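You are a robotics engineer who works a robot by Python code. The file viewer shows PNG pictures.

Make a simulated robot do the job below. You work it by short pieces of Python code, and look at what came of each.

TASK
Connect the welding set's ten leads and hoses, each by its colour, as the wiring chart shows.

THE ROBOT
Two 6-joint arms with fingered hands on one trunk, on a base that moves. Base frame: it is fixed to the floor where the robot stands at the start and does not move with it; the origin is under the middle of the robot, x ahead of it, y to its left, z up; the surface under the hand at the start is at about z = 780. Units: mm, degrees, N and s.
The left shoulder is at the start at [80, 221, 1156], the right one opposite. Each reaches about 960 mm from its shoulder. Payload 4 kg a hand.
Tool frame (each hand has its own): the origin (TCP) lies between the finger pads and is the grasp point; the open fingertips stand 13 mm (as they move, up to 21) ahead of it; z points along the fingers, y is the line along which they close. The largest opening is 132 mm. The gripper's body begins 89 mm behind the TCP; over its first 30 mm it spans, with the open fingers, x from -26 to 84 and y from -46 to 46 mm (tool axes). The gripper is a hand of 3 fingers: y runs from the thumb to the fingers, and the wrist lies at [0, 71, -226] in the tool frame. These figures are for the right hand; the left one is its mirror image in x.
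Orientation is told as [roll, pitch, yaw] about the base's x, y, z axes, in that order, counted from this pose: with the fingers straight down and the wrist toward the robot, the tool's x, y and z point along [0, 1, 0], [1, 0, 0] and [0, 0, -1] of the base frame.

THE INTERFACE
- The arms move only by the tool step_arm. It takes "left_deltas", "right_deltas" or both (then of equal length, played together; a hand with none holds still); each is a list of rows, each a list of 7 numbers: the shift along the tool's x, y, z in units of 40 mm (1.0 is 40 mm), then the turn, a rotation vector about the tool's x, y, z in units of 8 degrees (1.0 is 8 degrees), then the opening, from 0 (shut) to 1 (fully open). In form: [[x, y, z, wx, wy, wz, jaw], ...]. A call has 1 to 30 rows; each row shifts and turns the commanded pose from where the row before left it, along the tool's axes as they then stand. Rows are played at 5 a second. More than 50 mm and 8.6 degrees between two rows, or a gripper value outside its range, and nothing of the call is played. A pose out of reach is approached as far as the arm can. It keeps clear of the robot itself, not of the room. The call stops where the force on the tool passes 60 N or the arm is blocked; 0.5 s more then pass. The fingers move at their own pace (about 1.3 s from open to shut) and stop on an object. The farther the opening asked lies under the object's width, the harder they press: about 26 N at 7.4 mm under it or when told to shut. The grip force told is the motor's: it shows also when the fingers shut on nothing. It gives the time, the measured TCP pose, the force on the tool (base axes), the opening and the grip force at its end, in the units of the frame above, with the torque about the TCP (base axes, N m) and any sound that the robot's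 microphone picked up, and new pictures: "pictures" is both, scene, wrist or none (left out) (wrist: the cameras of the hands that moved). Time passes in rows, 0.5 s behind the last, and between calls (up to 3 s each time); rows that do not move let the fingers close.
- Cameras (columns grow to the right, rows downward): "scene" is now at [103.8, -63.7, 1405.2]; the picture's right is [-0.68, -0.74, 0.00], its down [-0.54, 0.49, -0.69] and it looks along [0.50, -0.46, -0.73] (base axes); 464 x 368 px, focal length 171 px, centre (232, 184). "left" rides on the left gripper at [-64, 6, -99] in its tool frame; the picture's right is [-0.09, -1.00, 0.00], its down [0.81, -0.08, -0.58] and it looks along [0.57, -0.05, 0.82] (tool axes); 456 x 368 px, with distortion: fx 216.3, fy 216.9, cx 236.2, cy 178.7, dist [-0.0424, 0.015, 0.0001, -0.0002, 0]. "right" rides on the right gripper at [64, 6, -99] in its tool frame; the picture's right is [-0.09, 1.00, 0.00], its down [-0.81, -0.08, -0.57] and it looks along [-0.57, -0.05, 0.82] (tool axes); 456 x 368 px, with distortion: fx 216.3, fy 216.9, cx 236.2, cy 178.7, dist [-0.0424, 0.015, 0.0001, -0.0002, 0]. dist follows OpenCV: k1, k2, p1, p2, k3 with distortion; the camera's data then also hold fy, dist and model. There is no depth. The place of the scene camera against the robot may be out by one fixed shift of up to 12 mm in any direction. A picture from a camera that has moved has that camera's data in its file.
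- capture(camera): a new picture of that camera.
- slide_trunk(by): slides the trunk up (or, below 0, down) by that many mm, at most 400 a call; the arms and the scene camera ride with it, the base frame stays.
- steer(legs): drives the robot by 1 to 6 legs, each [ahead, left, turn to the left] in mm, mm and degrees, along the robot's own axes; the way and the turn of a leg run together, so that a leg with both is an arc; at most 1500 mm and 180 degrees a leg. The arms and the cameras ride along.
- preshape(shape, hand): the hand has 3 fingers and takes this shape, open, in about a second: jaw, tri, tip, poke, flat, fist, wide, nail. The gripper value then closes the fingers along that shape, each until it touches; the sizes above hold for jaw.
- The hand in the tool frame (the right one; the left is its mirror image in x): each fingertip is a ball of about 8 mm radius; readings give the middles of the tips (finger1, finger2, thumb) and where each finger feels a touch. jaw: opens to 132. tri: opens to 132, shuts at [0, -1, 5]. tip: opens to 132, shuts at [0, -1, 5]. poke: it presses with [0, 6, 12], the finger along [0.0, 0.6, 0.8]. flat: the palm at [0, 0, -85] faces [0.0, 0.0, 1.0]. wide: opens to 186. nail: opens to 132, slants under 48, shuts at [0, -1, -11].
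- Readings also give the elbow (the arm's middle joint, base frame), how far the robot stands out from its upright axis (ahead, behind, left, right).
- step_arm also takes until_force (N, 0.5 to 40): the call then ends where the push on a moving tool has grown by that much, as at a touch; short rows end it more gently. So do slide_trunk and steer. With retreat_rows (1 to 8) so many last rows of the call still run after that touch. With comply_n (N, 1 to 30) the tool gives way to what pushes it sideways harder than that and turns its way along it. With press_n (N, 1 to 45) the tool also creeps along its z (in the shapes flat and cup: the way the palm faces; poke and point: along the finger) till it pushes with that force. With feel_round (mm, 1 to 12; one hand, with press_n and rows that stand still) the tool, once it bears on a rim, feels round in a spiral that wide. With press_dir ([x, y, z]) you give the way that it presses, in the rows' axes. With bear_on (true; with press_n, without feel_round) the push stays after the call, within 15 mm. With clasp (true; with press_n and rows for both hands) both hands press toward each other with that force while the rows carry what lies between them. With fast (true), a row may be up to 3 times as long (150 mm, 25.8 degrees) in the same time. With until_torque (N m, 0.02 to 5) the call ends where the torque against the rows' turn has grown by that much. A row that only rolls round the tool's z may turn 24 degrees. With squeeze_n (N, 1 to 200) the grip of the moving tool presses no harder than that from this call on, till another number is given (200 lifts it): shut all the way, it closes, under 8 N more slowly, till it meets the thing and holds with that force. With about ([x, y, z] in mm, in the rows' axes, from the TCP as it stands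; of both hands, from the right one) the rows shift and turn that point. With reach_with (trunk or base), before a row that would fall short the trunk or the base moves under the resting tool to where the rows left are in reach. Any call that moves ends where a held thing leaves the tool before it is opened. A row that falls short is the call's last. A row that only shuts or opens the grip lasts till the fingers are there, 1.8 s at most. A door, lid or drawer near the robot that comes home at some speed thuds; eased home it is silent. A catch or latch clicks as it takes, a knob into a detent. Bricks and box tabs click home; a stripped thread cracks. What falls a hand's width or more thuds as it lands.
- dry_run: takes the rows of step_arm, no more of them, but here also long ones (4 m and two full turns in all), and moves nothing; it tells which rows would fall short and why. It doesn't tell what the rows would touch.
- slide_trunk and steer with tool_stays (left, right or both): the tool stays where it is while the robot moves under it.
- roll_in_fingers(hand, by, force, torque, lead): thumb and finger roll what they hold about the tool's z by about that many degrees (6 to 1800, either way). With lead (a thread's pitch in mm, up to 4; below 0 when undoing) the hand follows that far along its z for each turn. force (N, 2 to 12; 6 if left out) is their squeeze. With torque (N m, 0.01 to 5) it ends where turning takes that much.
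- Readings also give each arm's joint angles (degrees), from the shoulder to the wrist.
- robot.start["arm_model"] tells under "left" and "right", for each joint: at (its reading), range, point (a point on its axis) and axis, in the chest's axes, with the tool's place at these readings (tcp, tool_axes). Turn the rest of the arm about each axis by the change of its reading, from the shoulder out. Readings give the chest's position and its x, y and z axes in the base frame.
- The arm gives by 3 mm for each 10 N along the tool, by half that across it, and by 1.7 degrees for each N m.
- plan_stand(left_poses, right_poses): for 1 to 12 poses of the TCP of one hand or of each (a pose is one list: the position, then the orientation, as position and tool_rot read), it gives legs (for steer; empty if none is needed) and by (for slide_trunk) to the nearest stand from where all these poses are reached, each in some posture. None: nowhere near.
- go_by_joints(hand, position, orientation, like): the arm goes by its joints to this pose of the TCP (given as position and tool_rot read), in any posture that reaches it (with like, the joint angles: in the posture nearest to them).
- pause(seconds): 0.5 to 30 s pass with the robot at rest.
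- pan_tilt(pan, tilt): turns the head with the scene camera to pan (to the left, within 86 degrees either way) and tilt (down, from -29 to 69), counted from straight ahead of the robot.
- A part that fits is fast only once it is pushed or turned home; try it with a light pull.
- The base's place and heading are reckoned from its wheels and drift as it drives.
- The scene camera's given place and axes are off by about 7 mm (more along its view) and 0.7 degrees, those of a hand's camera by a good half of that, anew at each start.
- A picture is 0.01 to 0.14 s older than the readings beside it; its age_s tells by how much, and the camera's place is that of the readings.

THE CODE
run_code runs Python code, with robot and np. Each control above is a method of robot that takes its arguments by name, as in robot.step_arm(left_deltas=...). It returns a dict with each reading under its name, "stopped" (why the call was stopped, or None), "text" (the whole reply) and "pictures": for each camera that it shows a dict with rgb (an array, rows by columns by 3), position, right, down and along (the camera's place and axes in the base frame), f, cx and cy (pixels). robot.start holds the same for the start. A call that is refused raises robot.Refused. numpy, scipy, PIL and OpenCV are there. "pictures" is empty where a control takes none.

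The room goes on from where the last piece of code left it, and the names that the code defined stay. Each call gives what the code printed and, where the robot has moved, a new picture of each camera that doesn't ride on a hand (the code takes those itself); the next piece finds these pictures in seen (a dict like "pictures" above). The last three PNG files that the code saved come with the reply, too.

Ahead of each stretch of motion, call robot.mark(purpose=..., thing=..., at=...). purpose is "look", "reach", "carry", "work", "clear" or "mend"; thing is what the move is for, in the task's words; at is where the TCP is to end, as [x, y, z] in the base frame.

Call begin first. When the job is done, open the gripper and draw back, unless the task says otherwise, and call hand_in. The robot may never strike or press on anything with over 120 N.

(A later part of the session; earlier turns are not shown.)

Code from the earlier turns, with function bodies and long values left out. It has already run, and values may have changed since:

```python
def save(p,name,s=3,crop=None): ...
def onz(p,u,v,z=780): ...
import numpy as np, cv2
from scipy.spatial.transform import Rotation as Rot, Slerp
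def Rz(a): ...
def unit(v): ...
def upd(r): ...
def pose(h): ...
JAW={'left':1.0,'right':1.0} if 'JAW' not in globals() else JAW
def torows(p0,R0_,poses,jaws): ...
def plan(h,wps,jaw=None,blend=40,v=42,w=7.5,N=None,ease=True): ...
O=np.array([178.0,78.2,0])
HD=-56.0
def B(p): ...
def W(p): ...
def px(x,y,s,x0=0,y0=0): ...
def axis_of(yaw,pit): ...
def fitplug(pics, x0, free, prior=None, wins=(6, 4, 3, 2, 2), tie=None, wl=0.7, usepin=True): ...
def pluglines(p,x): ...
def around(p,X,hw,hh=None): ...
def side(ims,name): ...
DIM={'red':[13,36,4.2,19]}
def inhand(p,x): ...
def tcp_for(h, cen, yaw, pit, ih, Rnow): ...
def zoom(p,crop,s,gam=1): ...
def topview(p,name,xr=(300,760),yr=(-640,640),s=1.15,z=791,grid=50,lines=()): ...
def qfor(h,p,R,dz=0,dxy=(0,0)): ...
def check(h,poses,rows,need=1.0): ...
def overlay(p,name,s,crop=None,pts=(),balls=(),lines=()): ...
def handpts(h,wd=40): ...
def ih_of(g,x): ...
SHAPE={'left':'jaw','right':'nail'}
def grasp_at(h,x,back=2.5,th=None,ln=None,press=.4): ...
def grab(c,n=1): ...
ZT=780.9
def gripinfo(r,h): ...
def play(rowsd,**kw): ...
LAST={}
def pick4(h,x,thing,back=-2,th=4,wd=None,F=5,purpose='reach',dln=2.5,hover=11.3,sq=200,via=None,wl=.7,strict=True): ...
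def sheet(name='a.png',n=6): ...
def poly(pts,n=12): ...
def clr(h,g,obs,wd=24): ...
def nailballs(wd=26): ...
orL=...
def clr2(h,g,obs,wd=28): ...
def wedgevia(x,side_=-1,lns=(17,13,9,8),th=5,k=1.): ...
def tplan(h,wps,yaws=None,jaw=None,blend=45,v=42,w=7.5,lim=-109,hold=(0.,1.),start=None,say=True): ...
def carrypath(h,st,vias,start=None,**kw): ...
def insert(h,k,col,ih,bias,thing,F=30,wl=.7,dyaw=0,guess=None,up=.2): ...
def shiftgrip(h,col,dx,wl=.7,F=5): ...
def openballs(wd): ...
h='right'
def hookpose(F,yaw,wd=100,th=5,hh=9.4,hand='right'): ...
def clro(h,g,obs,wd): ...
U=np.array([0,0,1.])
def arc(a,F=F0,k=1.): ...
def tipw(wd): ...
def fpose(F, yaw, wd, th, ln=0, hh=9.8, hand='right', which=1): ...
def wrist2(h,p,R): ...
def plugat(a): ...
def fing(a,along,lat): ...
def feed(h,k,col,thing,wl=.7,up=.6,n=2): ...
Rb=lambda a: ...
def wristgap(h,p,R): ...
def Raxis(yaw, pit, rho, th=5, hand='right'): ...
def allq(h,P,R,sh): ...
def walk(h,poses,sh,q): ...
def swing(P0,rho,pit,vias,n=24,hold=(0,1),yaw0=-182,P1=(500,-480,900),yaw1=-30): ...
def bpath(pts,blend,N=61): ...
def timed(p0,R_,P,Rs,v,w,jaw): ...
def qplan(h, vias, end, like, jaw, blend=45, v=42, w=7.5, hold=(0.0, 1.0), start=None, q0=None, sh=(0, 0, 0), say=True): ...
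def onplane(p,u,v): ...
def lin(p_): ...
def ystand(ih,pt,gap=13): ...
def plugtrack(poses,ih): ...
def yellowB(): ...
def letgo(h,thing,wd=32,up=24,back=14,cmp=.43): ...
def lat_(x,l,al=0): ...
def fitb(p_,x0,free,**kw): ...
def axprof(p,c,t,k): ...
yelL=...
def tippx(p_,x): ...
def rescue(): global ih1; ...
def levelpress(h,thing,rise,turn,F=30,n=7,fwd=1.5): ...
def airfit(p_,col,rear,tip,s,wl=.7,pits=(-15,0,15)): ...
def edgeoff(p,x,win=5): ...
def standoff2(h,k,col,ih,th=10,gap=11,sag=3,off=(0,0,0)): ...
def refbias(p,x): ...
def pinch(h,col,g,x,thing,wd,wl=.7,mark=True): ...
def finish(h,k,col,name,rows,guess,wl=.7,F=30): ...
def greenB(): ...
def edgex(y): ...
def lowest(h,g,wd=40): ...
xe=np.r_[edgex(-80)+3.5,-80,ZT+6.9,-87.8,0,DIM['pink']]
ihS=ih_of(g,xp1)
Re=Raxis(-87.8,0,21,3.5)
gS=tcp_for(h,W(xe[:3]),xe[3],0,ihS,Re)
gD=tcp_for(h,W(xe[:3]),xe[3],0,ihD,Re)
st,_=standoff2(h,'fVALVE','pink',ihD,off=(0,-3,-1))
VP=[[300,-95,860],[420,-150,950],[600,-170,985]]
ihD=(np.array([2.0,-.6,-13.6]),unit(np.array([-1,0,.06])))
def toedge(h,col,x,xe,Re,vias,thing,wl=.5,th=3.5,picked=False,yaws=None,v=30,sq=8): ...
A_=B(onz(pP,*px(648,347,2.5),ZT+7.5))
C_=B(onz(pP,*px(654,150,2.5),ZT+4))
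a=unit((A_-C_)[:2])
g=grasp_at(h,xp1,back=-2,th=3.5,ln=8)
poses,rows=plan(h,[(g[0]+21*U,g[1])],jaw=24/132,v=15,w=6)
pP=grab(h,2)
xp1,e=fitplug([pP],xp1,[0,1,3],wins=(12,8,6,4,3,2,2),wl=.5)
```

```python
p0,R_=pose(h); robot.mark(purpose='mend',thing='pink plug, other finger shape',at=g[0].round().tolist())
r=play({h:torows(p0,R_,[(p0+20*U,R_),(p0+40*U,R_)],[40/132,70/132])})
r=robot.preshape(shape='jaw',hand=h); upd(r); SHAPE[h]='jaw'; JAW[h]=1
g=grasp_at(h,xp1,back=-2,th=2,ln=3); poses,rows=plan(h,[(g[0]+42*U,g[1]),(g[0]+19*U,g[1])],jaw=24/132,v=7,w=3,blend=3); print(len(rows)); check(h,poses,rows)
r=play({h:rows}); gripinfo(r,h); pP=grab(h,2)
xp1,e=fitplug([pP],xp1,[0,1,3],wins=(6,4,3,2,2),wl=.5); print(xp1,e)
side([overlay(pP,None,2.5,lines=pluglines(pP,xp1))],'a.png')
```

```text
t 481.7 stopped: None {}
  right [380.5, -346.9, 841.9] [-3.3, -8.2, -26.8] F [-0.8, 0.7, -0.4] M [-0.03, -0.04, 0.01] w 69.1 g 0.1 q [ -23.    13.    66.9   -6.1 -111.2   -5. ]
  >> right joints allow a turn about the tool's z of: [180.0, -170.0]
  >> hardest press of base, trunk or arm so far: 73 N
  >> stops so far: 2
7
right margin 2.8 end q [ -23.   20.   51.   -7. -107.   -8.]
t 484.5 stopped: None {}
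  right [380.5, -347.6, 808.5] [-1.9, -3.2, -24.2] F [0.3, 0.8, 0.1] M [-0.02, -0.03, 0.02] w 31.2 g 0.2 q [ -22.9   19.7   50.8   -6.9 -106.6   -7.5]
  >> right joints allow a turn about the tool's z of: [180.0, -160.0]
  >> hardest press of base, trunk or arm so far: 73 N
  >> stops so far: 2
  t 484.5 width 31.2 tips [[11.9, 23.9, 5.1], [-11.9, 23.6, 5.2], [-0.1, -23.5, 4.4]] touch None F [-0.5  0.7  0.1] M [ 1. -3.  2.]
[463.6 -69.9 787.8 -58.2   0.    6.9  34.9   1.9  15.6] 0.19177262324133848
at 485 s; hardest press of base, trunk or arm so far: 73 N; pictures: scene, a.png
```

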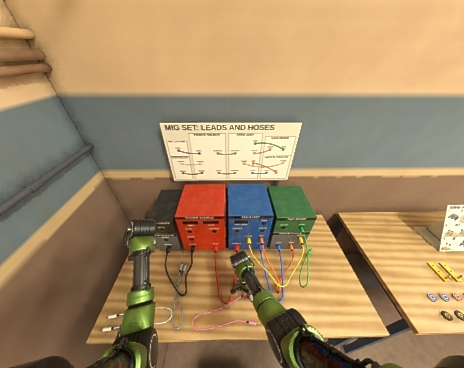

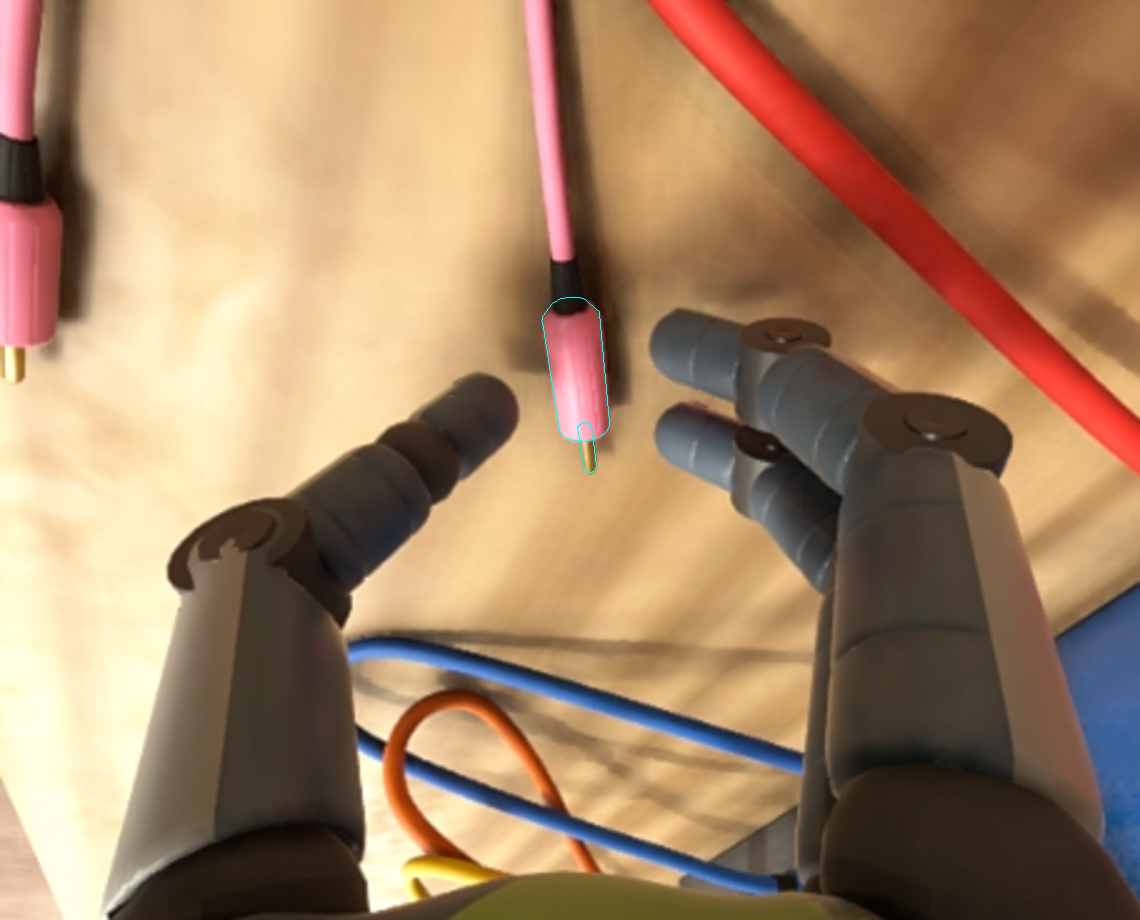

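```python
def ihdeep(h,dz=2.4,th=3.5):
    sg=1 if h=='right' else -1; z=(4.8 if SHAPE[h]=='jaw' else -11.2)-dz
    return np.array([2.0*sg,-.5,z]),unit(np.array([-sg,0,np.tan(np.radians(th))]))
def pinch(h,col,g,x,thing,wd,wl=.7,mark=True):
    p0,R_=pose(h); rows=torows(p0,R_,[g],[wd/132])+[[0,0,0,0,0,0,wd/132],[0,0,0,0,0,0,0],[0,0,0,0,0,0,0]]
    if mark: robot.mark(purpose='reach',thing=thing,at=g[0].round().tolist())
    r=play({h:rows},squeeze_n=200); gripinfo(r,h)
    p_=grab(h); xo,e=fitplug([p_],x,range(5),wins=(5,3,2,2),prior={4:.25,2:.4},wl=wl); ih=inhand(p_,xo); print('  gripped',xo[:5],'%.2f'%e,ih[0],ih[1]*100)
    LAST.clear(); LAST.update(pics=[(p_,pluglines(p_,xo))],ih=ih,xo=xo,bias=refbias(p_,xo)); T=r.get(h+'_touch'); w_=r[h+'_gripper_width']-2*DIM[col][0]
    if not(T and all(T)): return r,ih,False
    T=np.array(T); tp=np.array(r[h+'_fingertips']); dz=T[:,2]-tp[:,2]; print('  touch under tips',dz.round(1),'mean %.1f'%((dz[0]+dz[1])/4+dz[2]/2))
    return r,ih,bool(-5.5<w_<-1 and -4<(dz[0]+dz[1])/4+dz[2]/2<.4 and dz[:2].max()<1.8 and np.abs(T[:2,0]).min()>8)
def toedge(h,col,xe,Re,vias,thing,wl=.5,yaws=None,v=34,w=8):
    d=DIM[col]; ih=LAST['ih']; pics=LAST['pics']
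    gS=tcp_for(h,W(xe[:3]+[0,0,1.5]),xe[3],0,ih,Re); gD=tcp_for(h,W(xe[:3]),xe[3],0,ihdeep(h,1),Re)
    poses,rows=tplan(h,[(W(v_),None) for v_ in vias]+[gS],jaw=0,blend=12,v=v,w=w,yaws=yaws,hold=(0,.9),lim=-112); check(h,poses,rows,.5); print(np.array([B(p_) for p_,_ in poses]).round().T)
    robot.mark(purpose='carry',thing=thing+', to the bench edge for a deeper grip',at=gS[0].round().tolist())
    r=play({h:rows}); gripinfo(r,h); pics.append((grab(h),[]))
    if r['stopped']: return None
    wd=2*d[0]+7; p0,R_=pose(h); r=play({h:[[0,0,0,0,0,0,wd/132]]+torows(p0,R_,[gD],[wd/132])}); gripinfo(r,h); p_=grab(h,2)
    x2,e=fitplug([p_],xe,[0,1,2,3],wins=(8,6,4,3,2,2),prior={2:.5},wl=wl); print('  at edge',x2[:5],'%.2f'%e,inhand(p_,x2)); pics.append((p_,pluglines(p_,x2))); return x2
xe=np.r_[edgex(-54)+4,-54,ZT+6.9,-87.8,0,DIM['pink']]; Re=Raxis(-87.8,0,19,3.5)
try:
    r,ih=pick4(h,xp1,'pink plug',back=-2,th=1.5,wd=23,wl=.5,strict=False,F=6,dln=.5); z0=B(pose(h)[0])[2]; assert r[h+'_gripper_width']>9
    xe2=toedge(h,'pink',xe,Re,[[398,-60,z0+1],[368,-57,z0+13],[312,-56,z0+13]],'pink plug')
finally: sheet(n=3); zoom(LAST['pics'][-1][0],(0,0,456,368),2.5,.8).save('b.png')
```

```text
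right margin 9.6 end q [ -22.   21.   47.   -7. -104.   -8.]
t 485.7 stopped: None {}
  right [378.9, -344.8, 796.7] [-1.9, -3.2, -24.2] F [-0.4, 0.5, 0.4] M [-0.02, 0.0, 0.01] w 22.8 g 0.2 q [ -22.9   20.4   47.6   -6.8 -104.    -7.2]
  >> right joints allow a turn about the tool's z of: [180.0, -160.0]
  >> hardest press of base, trunk or arm so far: 73 N
  >> stops so far: 2
t 487.5 stopped: None {}
  right [377.5, -345.0, 794.4] [-1.9, -3.2, -24.2] F [-0.1, 0.6, 3.3] M [0.01, 0.02, 0.0] w 9.0 g 25.8 q [ -22.9   20.8   46.5   -6.8 -103.4   -7.2]
  >> left_mean force: [-0.02, 0.16, 0.03]
  >> right_mean force: [-0.92, 0.39, 3.84]
  >> right_touch: [[11.4, 6.3, 7.0], [-11.6, 6.0, 6.4], [0.1, -7.0, 5.0]]
  >> right joints allow a turn about the tool's z of: [180.0, -160.0]
  >> hardest press of base, trunk or arm so far: 73 N
  >> stops so far: 2
  t 487.5 width 9.0 tips [[12.8, 11.7, 4.8], [-12.0, 11.5, 5.3], [-0.8, -11.8, 2.7]] touch [[11.4, 6.3, 7.0], [-11.6, 6.0, 6.4], [0.1, -7.0, 5.0]] F [-0.6  0.3  3.3] M [-1.  2.  0.]
  bench [462.4 -71.3 794.4] aim [464.5 -71.8 796.7]
  gripped [461.2 -69.9 787.9 -57.7   0. ] err 0.28 [ 2.2 -2.   6.7] [-99.9   0.9   3.2]
Traceback (most recent call last):
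  File "code255", line 24, in <module>
    r,ih=pick4(h,xp1,'pink plug',back=-2,th=1.5,wd=23,wl=.5,strict=False,F=6,dln=.5); z0=B(pose(h)[0])[2]; assert r[h+'_gripper_width']>9
                                                                                                                  ^^^^^^^^^^^^^^^^^^^^^^^
AssertionError
at 487 s; hardest press of base, trunk or arm so far: 73 N; pictures: scene, a.png, b.png
```

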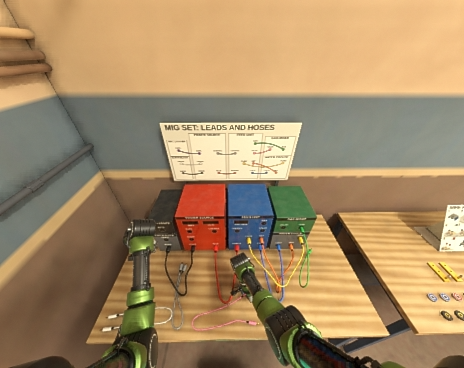

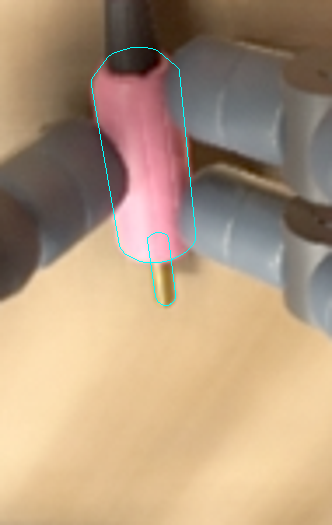

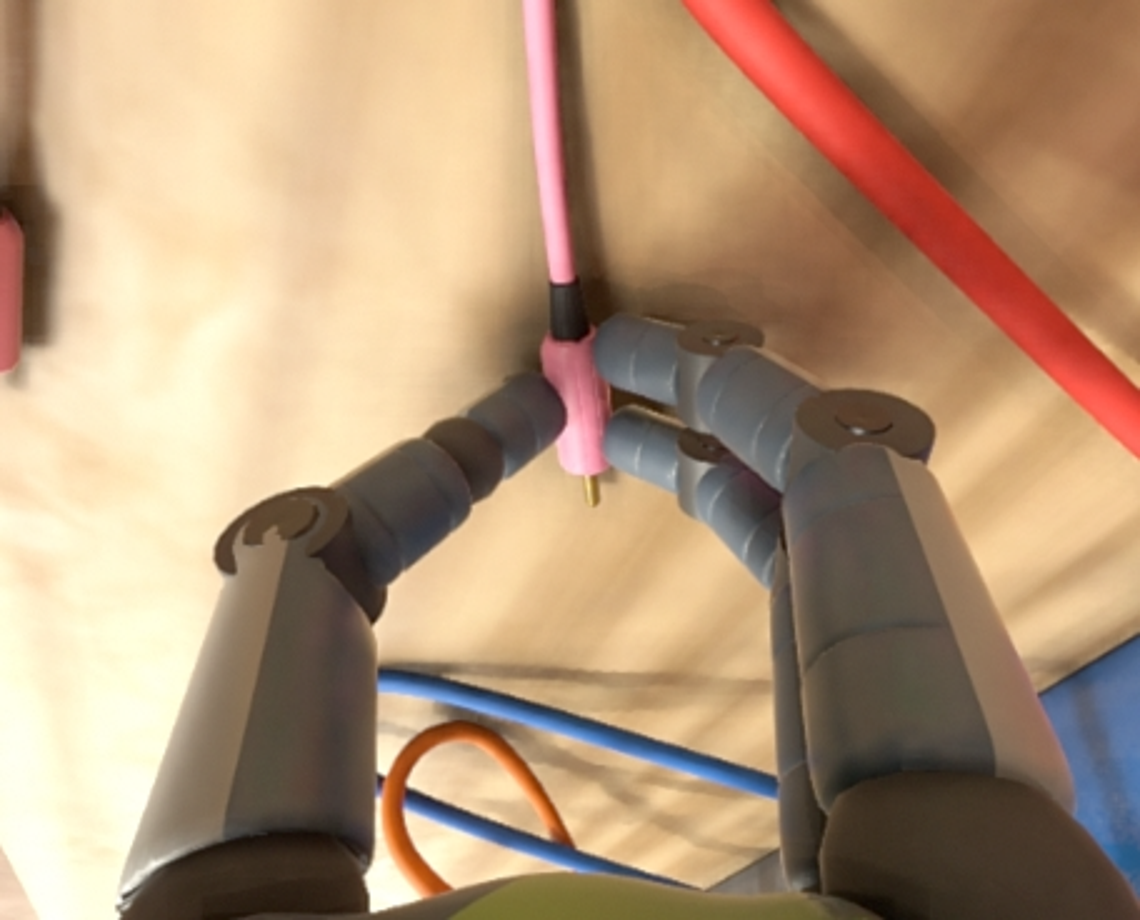

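```python
ih=LAST['ih']; p0,R_=pose(h); xo=LAST['xo']
def held_pose(c,yaw,dlean,R0_=R_,y0=xo[3],ih=ih):
    R=Rz(yaw-y0)@R0_; R=Rot.from_rotvec(axis_of(yaw,0)*np.radians(dlean)).as_matrix()@R; return W(c)-R@ih[0],R
zc=B(p0+R_@ih[0])[2]+.8
way=[((450,-68,zc),-61,0),((428,-65,zc),-68,0),((402,-61,zc),-75,0),((379,-58,zc),-81,1),((343,-56,zc+9),-85,5),((305,-55,zc+10),-87.8,11),((xe[0]+1,-54,zc+2),-87.8,16)]
poses=[held_pose(*w_) for w_ in way]; rows=torows(p0,R_,poses,[0]*len(poses)); check(h,poses,rows,.5); print((Rz(-HD)@poses[-1][1])[:,2])
robot.mark(purpose='carry',thing='pink plug, to the bench edge for a deeper grip',at=poses[-1][0].round().tolist())
r=play({h:rows}); gripinfo(r,h); pP=grab(h,2); print(B(pose(h)[0])); zoom(pP,(0,0,456,368),2.5,.8).save('a.png'); topview(pP,'b.png',xr=(250,420),yr=(-160,40),s=4,z=ZT+5,grid=20)
```

```text
right margin 6.7 end q [-39. -14.  90.  12. -93.  37.]
[ 0.3 -0.  -0.9]
t 489.6 stopped: None {}
  right [295.3, -194.9, 798.2] [-1.6, -19.2, -54.1] F [-0.1, -0.3, -0.3] M [0.0, -0.02, 0.0] w 8.2 g 25.6 q [-38.9 -14.3  89.7  11.4 -92.7  37. ]
  >> right_touch: [[12.3, 6.1, 6.0], [-11.2, 6.1, 6.0], [0.2, -6.5, 5.0]]
  >> right joints allow a turn about the tool's z of: [110.0, -220.0]
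  >> hardest press of base, trunk or arm so far: 73 N
  >> stops so far: 2
  t 489.6 width 8.2 tips [[12.8, 11.7, 4.8], [-12.0, 11.5, 5.3], [-0.8, -11.8, 2.7]] touch [[12.3, 6.1, 6.0], [-11.2, 6.1, 6.0], [0.2, -6.5, 5.0]] F [ 0.2 -0.3 -0.3] M [ 2. -1.  0.]
[292.1 -56.8 797.9]
at 490 s; hardest press of base, trunk or arm so far: 73 N; pictures: scene, a.png, b.png
```

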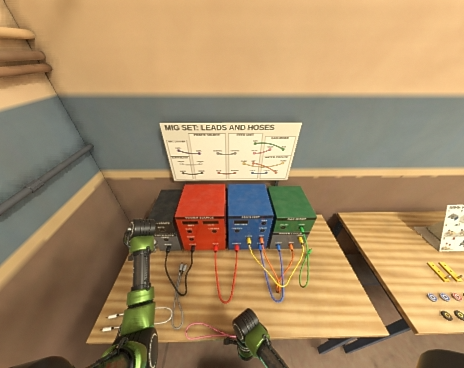

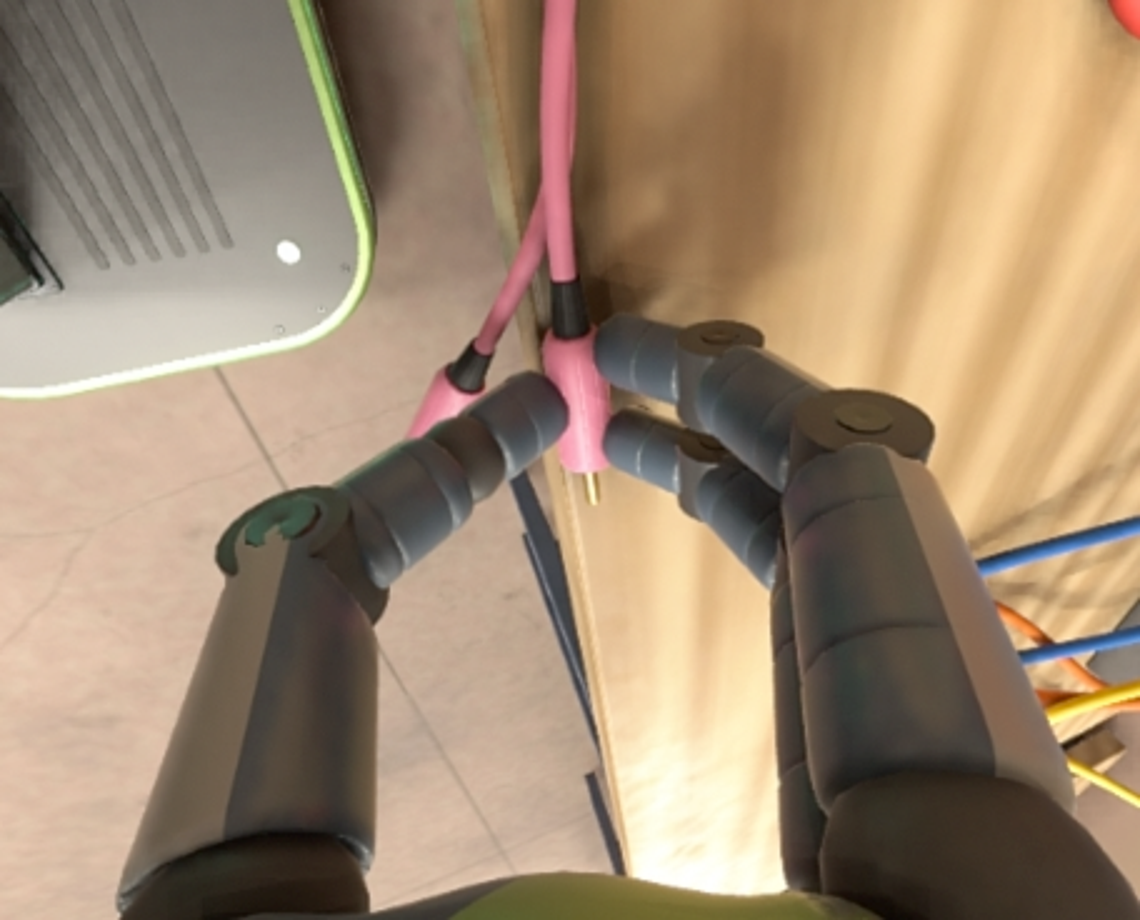

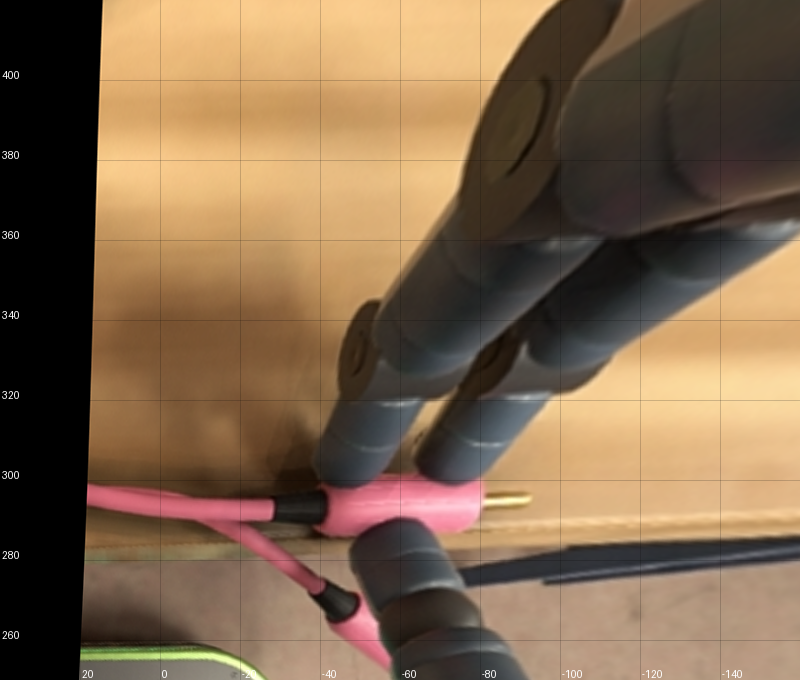

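```python
p0,R_=pose(h); c=B(p0+R_@ih[0]); print(c)
xe=np.r_[edgex(c[1])+3,c[1],ZT+6.9,-87.8,0,DIM['pink']]; Re=Raxis(-87.8,0,22,3.5)
gS=tcp_for(h,W(xe[:3]),xe[3],0,ih,Re); gD=tcp_for(h,W(xe[:3]),xe[3],0,ihdeep(h),Re); print(B(gS[0]),B(gD[0]))
st,_=standoff2(h,'fVALVE','pink',ihdeep(h),off=(0,-3,-1)); VP=[[325,-70,870],[440,-130,975],[600,-168,1005]]
ps,rw,Q=qplan(h,VP,st,[-10,31,62,-37,-77,-76],0,blend=[40,70,60],v=44,w=7.5,start=gD,q0=qfor(h,*gD)[1],hold=(0,.93)); t=robot.dry_run(right_deltas=torows(p0,R_,[gD],[0])+rw)['text']; print(t[:120]); assert t.startswith('every')
robot.mark(purpose='reach',thing='pink plug, deeper grip at the bench edge',at=gD[0].round().tolist())
r=play({h:torows(p0,R_,[gS],[0])+[[0,0,0,0,0,0,20/132]]}); gripinfo(r,h); p1=grab(h)
r,ih,ok=pinch(h,'pink',gD,xe,'',20,wl=.5,mark=False); print(ok,B(pose(h)[0]))
side([zoom(p1,(150,80,320,240),4,.8),overlay(LAST['pics'][0][0],None,4,(150,80,320,240),lines=LAST['pics'][0][1])],'a.png')
```

```text
[292.4 -54.8 790.8]
[288.1 -56.8 794.9] [288.3 -56.7 790.3]
  rows 16 margin 9 q min [ -40.  -18.   59.  -41. -106.  -79.] max [-12.  32. 113.   8. -89.  36.] step 12.0 end [-12.  32.  59. -41. -89. -77.]
every row is in reach
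right fingertips at the last pose, as now bent (base frame): [[417.0, -562.0, 968.0], [430.0, -581
t 491.9 stopped: None {}
  right [291.5, -191.0, 793.7] [-1.7, -21.9, -54.6] F [0.0, 0.7, -0.8] M [0.02, -0.02, -0.02] w 20.1 g 0.0 q [-41.1 -15.5  90.   10.5 -89.3  39.4]
  >> right_touch: [-, -, [0.0, -11.7, 6.3]]
  >> right joints allow a turn about the tool's z of: [110.0, -220.0]
  >> hardest press of base, trunk or arm so far: 73 N
  >> stops so far: 2
  t 491.9 width 20.1 tips [[12.6, 17.8, 4.3], [-11.7, 18.6, 4.1], [0.4, -19.1, 3.8]] touch [None, None, [0.0, -11.7, 6.3]] F [-0.6  0.4 -0.8] M [ 3.  1. -2.]
t 494.2 stopped: None {'heard': 'thud, thud, thud'}
  right [293.4, -192.0, 791.6] [-3.2, -22.1, -54.1] F [0.1, -0.3, 2.0] M [0.0, -0.03, -0.02] w 0.0 g 5.2 q [-42.1 -14.8  89.    9.7 -89.6  40.8]
  >> left_mean force: [-0.08, -0.14, -0.12]
  >> right_mean force: [-0.25, -0.03, 0.89]
  >> right_touch: [[16.4, 6.8, 15.2], -, [0.4, -5.4, 9.3]]
  >> right joints allow a turn about the tool's z of: [100.0, -230.0]
  >> heard: thud, thud, thud
  >> hardest press of base, trunk or arm so far: 73 N
  >> stops so far: 2
  t 494.2 width 0.0 tips [[11.8, 9.1, 6.6], [-12.3, 4.1, 4.2], [0.1, -7.9, 3.2]] touch [[16.4, 6.8, 15.2], None, [0.4, -5.4, 9.3]] F [ 0.3 -0.1  2. ] M [ 2. -2. -2.]
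  gripped [290.7 -55.  787.7 -91.1  -0. ] 0.18 [0.5 1.7 4.9] [-99.8  -5.    3.5]
  bias [ 2.5 -1.7]
False [287.2 -55.4 791.7]
at 495 s; hardest press of base, trunk or arm so far: 73 N; pictures: scene, a.png
```

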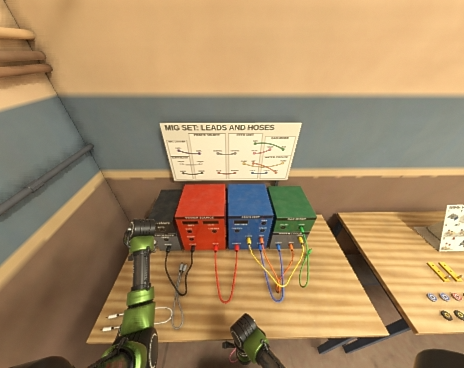

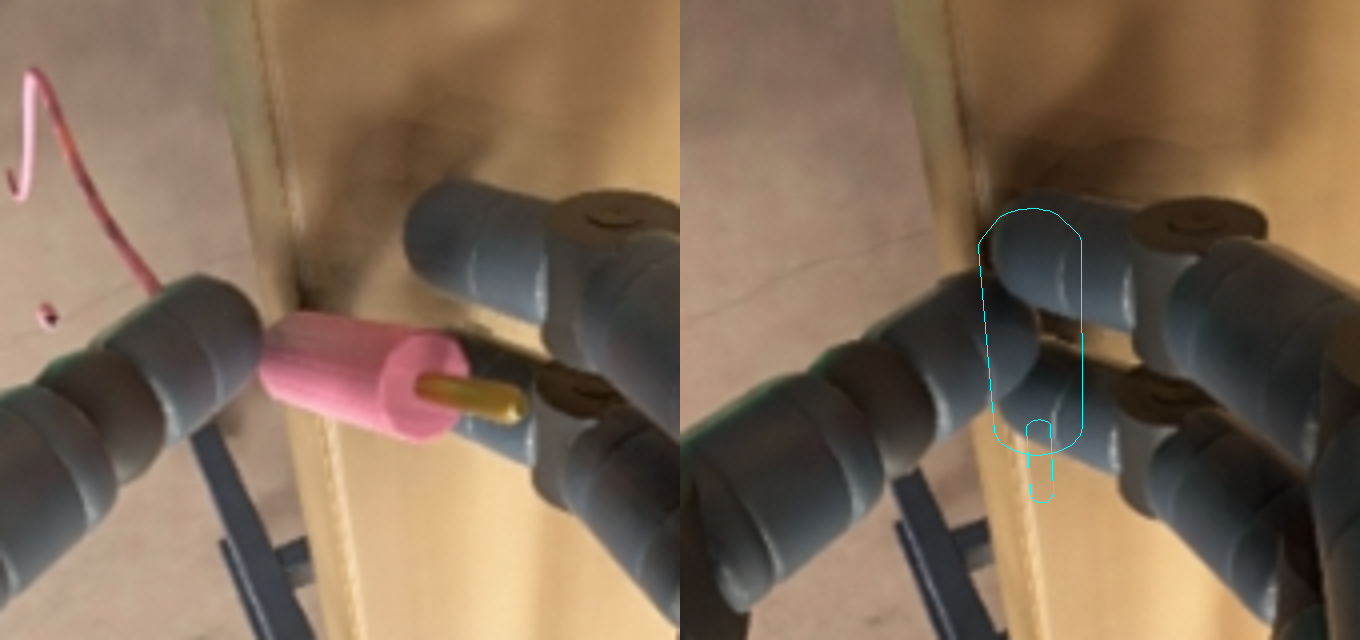

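```python
pF=grab(h,3); zoom(pF,(0,0,456,368),3,.8).save('a.png'); print(B(pF['position']),r['trunk travel left (down, up)'],r['stands out'],r['robot x, y, heading'])
```

```text
[253.9  14.2 885.6] [-782.0, 58.0] [585.0, 290.0, 464.0, 337.0] [174.6, 85.9, -55.7]
at 495 s; hardest press of base, trunk or arm so far: 73 N; pictures: a.png
```

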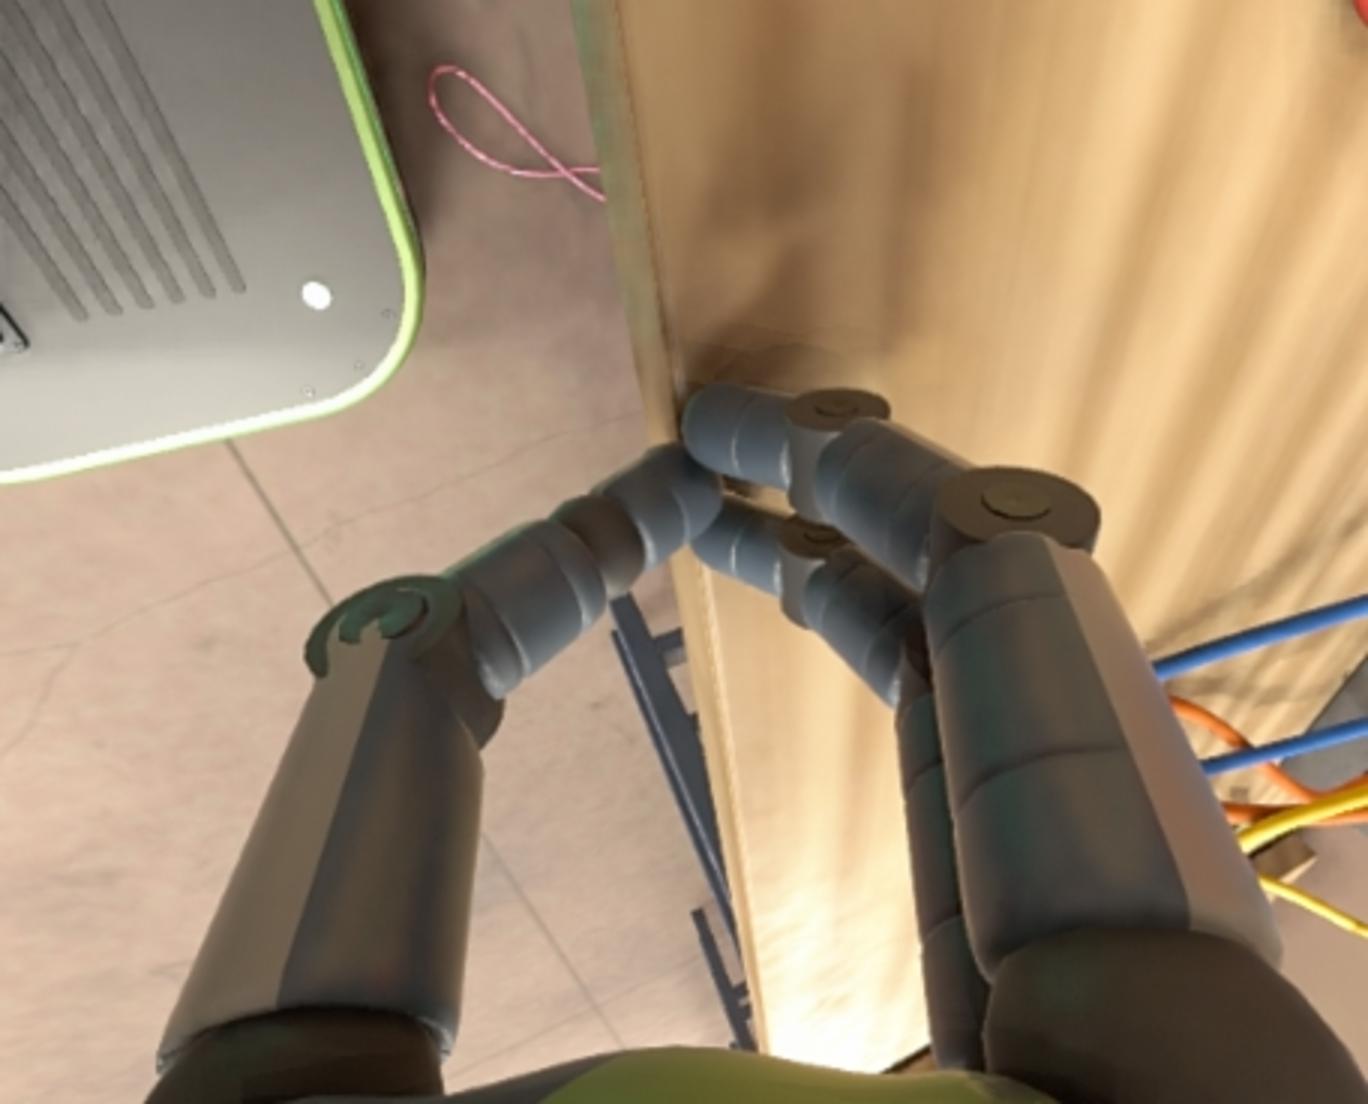

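```python
import inspect
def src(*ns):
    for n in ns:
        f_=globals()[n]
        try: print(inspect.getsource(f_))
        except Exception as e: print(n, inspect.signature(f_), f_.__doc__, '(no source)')
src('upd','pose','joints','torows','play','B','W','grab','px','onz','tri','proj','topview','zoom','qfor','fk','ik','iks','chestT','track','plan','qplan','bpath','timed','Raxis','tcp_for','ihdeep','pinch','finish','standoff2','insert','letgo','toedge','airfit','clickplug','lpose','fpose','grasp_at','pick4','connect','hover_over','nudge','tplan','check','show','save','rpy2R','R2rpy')
```

```text
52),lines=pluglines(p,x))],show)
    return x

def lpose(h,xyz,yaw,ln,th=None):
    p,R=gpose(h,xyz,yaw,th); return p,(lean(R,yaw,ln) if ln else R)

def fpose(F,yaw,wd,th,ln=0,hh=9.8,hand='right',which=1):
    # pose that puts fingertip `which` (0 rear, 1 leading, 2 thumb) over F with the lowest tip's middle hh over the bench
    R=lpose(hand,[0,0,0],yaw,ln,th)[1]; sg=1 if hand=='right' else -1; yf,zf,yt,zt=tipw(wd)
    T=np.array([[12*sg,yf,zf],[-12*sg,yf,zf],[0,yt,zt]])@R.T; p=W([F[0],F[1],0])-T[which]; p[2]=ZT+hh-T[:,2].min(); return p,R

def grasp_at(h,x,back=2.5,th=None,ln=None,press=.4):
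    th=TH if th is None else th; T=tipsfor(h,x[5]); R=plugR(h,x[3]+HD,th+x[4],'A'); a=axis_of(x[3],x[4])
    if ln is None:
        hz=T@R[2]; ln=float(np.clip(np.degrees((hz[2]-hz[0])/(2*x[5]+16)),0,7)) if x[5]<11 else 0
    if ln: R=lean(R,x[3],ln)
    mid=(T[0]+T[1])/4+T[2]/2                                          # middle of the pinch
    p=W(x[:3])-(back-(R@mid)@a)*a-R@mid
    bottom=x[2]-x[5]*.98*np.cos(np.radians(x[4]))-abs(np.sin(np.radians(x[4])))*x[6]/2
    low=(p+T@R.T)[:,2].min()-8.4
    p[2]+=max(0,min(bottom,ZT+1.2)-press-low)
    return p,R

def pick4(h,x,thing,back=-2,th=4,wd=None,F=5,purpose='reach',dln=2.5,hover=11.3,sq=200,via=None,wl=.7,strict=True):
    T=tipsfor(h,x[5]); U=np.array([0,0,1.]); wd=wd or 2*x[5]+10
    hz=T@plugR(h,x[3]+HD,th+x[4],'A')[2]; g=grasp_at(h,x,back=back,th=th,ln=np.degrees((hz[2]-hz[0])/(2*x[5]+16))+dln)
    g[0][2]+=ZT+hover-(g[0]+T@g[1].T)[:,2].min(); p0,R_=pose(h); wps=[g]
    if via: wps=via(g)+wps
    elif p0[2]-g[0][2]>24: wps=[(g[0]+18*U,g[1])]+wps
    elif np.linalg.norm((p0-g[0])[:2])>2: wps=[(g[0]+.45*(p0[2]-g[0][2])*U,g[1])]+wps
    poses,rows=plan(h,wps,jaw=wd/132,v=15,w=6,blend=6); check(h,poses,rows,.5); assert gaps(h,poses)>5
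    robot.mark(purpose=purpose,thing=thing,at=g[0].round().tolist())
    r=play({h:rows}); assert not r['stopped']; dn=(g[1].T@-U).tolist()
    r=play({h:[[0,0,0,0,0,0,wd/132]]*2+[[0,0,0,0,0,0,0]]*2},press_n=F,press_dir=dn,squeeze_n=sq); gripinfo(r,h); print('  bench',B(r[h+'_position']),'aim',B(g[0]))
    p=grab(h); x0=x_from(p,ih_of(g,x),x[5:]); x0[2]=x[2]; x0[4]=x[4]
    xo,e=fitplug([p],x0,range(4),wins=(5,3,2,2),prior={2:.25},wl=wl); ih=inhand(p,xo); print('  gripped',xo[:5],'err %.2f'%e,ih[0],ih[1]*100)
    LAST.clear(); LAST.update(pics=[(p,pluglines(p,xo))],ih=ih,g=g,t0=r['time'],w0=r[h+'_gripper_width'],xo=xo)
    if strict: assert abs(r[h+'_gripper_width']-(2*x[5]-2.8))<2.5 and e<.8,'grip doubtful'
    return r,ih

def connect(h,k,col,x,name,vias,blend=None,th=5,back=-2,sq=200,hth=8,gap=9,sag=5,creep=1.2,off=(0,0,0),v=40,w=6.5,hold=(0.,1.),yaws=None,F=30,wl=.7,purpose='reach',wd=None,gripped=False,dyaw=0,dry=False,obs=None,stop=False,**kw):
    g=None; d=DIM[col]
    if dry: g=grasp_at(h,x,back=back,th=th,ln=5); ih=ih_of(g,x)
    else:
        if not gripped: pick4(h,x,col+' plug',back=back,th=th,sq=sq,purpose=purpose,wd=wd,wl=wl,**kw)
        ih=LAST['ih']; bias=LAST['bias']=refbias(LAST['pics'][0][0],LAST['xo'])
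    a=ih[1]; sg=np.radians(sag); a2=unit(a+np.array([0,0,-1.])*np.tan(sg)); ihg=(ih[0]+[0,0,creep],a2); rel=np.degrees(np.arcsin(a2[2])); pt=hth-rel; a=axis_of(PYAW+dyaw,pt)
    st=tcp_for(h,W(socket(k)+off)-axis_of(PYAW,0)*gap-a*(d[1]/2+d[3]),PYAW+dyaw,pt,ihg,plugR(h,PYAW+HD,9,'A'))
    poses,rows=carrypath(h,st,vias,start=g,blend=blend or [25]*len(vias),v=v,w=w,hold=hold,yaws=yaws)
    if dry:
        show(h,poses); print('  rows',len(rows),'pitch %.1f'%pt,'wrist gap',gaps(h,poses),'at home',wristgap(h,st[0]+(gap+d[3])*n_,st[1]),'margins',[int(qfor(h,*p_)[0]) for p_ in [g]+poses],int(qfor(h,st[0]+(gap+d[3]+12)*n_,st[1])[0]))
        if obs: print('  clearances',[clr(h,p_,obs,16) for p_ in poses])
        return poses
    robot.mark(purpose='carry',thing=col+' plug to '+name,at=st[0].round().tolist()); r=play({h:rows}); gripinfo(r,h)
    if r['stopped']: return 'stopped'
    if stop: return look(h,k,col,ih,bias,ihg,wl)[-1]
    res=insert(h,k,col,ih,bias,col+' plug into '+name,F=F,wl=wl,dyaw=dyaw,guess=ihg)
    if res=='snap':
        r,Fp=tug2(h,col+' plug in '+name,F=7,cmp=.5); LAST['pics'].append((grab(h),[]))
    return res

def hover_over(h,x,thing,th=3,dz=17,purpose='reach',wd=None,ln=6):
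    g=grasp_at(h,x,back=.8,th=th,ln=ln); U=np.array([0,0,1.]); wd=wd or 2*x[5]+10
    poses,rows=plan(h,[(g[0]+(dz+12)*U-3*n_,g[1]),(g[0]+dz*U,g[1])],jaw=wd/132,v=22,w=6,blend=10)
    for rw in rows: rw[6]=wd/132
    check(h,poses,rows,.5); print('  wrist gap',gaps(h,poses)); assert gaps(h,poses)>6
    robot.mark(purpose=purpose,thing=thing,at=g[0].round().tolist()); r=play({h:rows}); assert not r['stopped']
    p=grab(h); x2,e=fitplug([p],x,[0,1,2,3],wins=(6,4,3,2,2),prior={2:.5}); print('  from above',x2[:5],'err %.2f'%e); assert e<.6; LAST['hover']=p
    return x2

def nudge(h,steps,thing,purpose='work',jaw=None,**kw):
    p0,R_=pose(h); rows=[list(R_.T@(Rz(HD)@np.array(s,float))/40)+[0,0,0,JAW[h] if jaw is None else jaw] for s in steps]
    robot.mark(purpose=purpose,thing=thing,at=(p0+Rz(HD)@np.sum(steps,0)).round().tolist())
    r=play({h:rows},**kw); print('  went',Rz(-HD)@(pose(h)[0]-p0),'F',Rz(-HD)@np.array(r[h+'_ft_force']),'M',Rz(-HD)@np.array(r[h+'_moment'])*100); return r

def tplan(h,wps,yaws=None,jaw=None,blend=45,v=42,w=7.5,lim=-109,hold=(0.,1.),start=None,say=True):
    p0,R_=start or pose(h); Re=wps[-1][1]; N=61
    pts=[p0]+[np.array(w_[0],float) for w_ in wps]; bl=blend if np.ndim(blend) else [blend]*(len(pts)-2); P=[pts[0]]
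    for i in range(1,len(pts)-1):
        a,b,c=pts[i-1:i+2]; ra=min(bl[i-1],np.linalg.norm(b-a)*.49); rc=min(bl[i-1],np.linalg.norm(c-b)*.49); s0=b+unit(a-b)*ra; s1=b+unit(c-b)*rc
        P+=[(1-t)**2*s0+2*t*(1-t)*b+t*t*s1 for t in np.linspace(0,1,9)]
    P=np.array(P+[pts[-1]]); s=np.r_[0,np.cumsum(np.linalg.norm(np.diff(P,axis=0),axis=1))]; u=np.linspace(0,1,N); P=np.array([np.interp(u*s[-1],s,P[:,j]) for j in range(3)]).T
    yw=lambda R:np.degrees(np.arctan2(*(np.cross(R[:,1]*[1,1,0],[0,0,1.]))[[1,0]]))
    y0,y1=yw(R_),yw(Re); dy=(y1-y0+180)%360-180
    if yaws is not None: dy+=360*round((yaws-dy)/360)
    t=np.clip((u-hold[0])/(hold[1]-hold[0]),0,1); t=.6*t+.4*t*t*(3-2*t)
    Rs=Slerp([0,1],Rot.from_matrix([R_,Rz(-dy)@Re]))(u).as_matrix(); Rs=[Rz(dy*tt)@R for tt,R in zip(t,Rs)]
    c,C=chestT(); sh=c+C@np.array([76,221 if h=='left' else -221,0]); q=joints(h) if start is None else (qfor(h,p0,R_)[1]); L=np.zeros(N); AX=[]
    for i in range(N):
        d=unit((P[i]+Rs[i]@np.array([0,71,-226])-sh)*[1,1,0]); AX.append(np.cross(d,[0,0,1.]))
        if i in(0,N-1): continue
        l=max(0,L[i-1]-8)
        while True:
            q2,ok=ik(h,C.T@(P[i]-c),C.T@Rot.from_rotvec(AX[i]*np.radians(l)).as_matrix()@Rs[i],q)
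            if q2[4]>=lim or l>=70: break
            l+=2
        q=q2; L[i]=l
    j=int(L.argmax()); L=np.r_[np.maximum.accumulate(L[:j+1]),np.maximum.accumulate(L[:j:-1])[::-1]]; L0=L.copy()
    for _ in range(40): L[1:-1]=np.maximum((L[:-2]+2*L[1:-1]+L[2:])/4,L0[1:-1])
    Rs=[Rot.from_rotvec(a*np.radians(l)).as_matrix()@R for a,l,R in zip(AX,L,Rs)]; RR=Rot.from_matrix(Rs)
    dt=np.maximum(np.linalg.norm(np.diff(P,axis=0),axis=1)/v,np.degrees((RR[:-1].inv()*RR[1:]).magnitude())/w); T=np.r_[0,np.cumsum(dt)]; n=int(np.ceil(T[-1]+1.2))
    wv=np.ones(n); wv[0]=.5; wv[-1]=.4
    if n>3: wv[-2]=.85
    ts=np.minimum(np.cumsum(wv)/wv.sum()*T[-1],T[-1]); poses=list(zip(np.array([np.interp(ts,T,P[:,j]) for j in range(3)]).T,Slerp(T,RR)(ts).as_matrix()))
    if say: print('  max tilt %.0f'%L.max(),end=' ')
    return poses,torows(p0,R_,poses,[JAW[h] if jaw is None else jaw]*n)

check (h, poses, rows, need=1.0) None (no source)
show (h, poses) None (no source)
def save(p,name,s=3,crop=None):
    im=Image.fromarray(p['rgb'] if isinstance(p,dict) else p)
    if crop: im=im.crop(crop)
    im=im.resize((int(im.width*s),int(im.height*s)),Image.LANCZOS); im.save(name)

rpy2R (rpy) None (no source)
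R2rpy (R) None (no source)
at 495 s; hardest press of base, trunk or arm so far: 73 N; pictures: none, as the robot has not moved
```

```python
pS=grab('scene',2); pR=grab('right',2); pL=grab('left',2)
save(pS,'a.png',3); save(pR,'b.png',3); save(pL,'c.png',2)
print(B(pose('right')[0]),B(pose('left')[0]))
print(O,HD)
```

```text
[286.1 -55.3 791.7] [ 553.1  401.4 1056.1]
[178.   78.2   0. ] -56.0
at 495 s; hardest press of base, trunk or arm so far: 73 N; pictures: a.png, b.png, c.png
```

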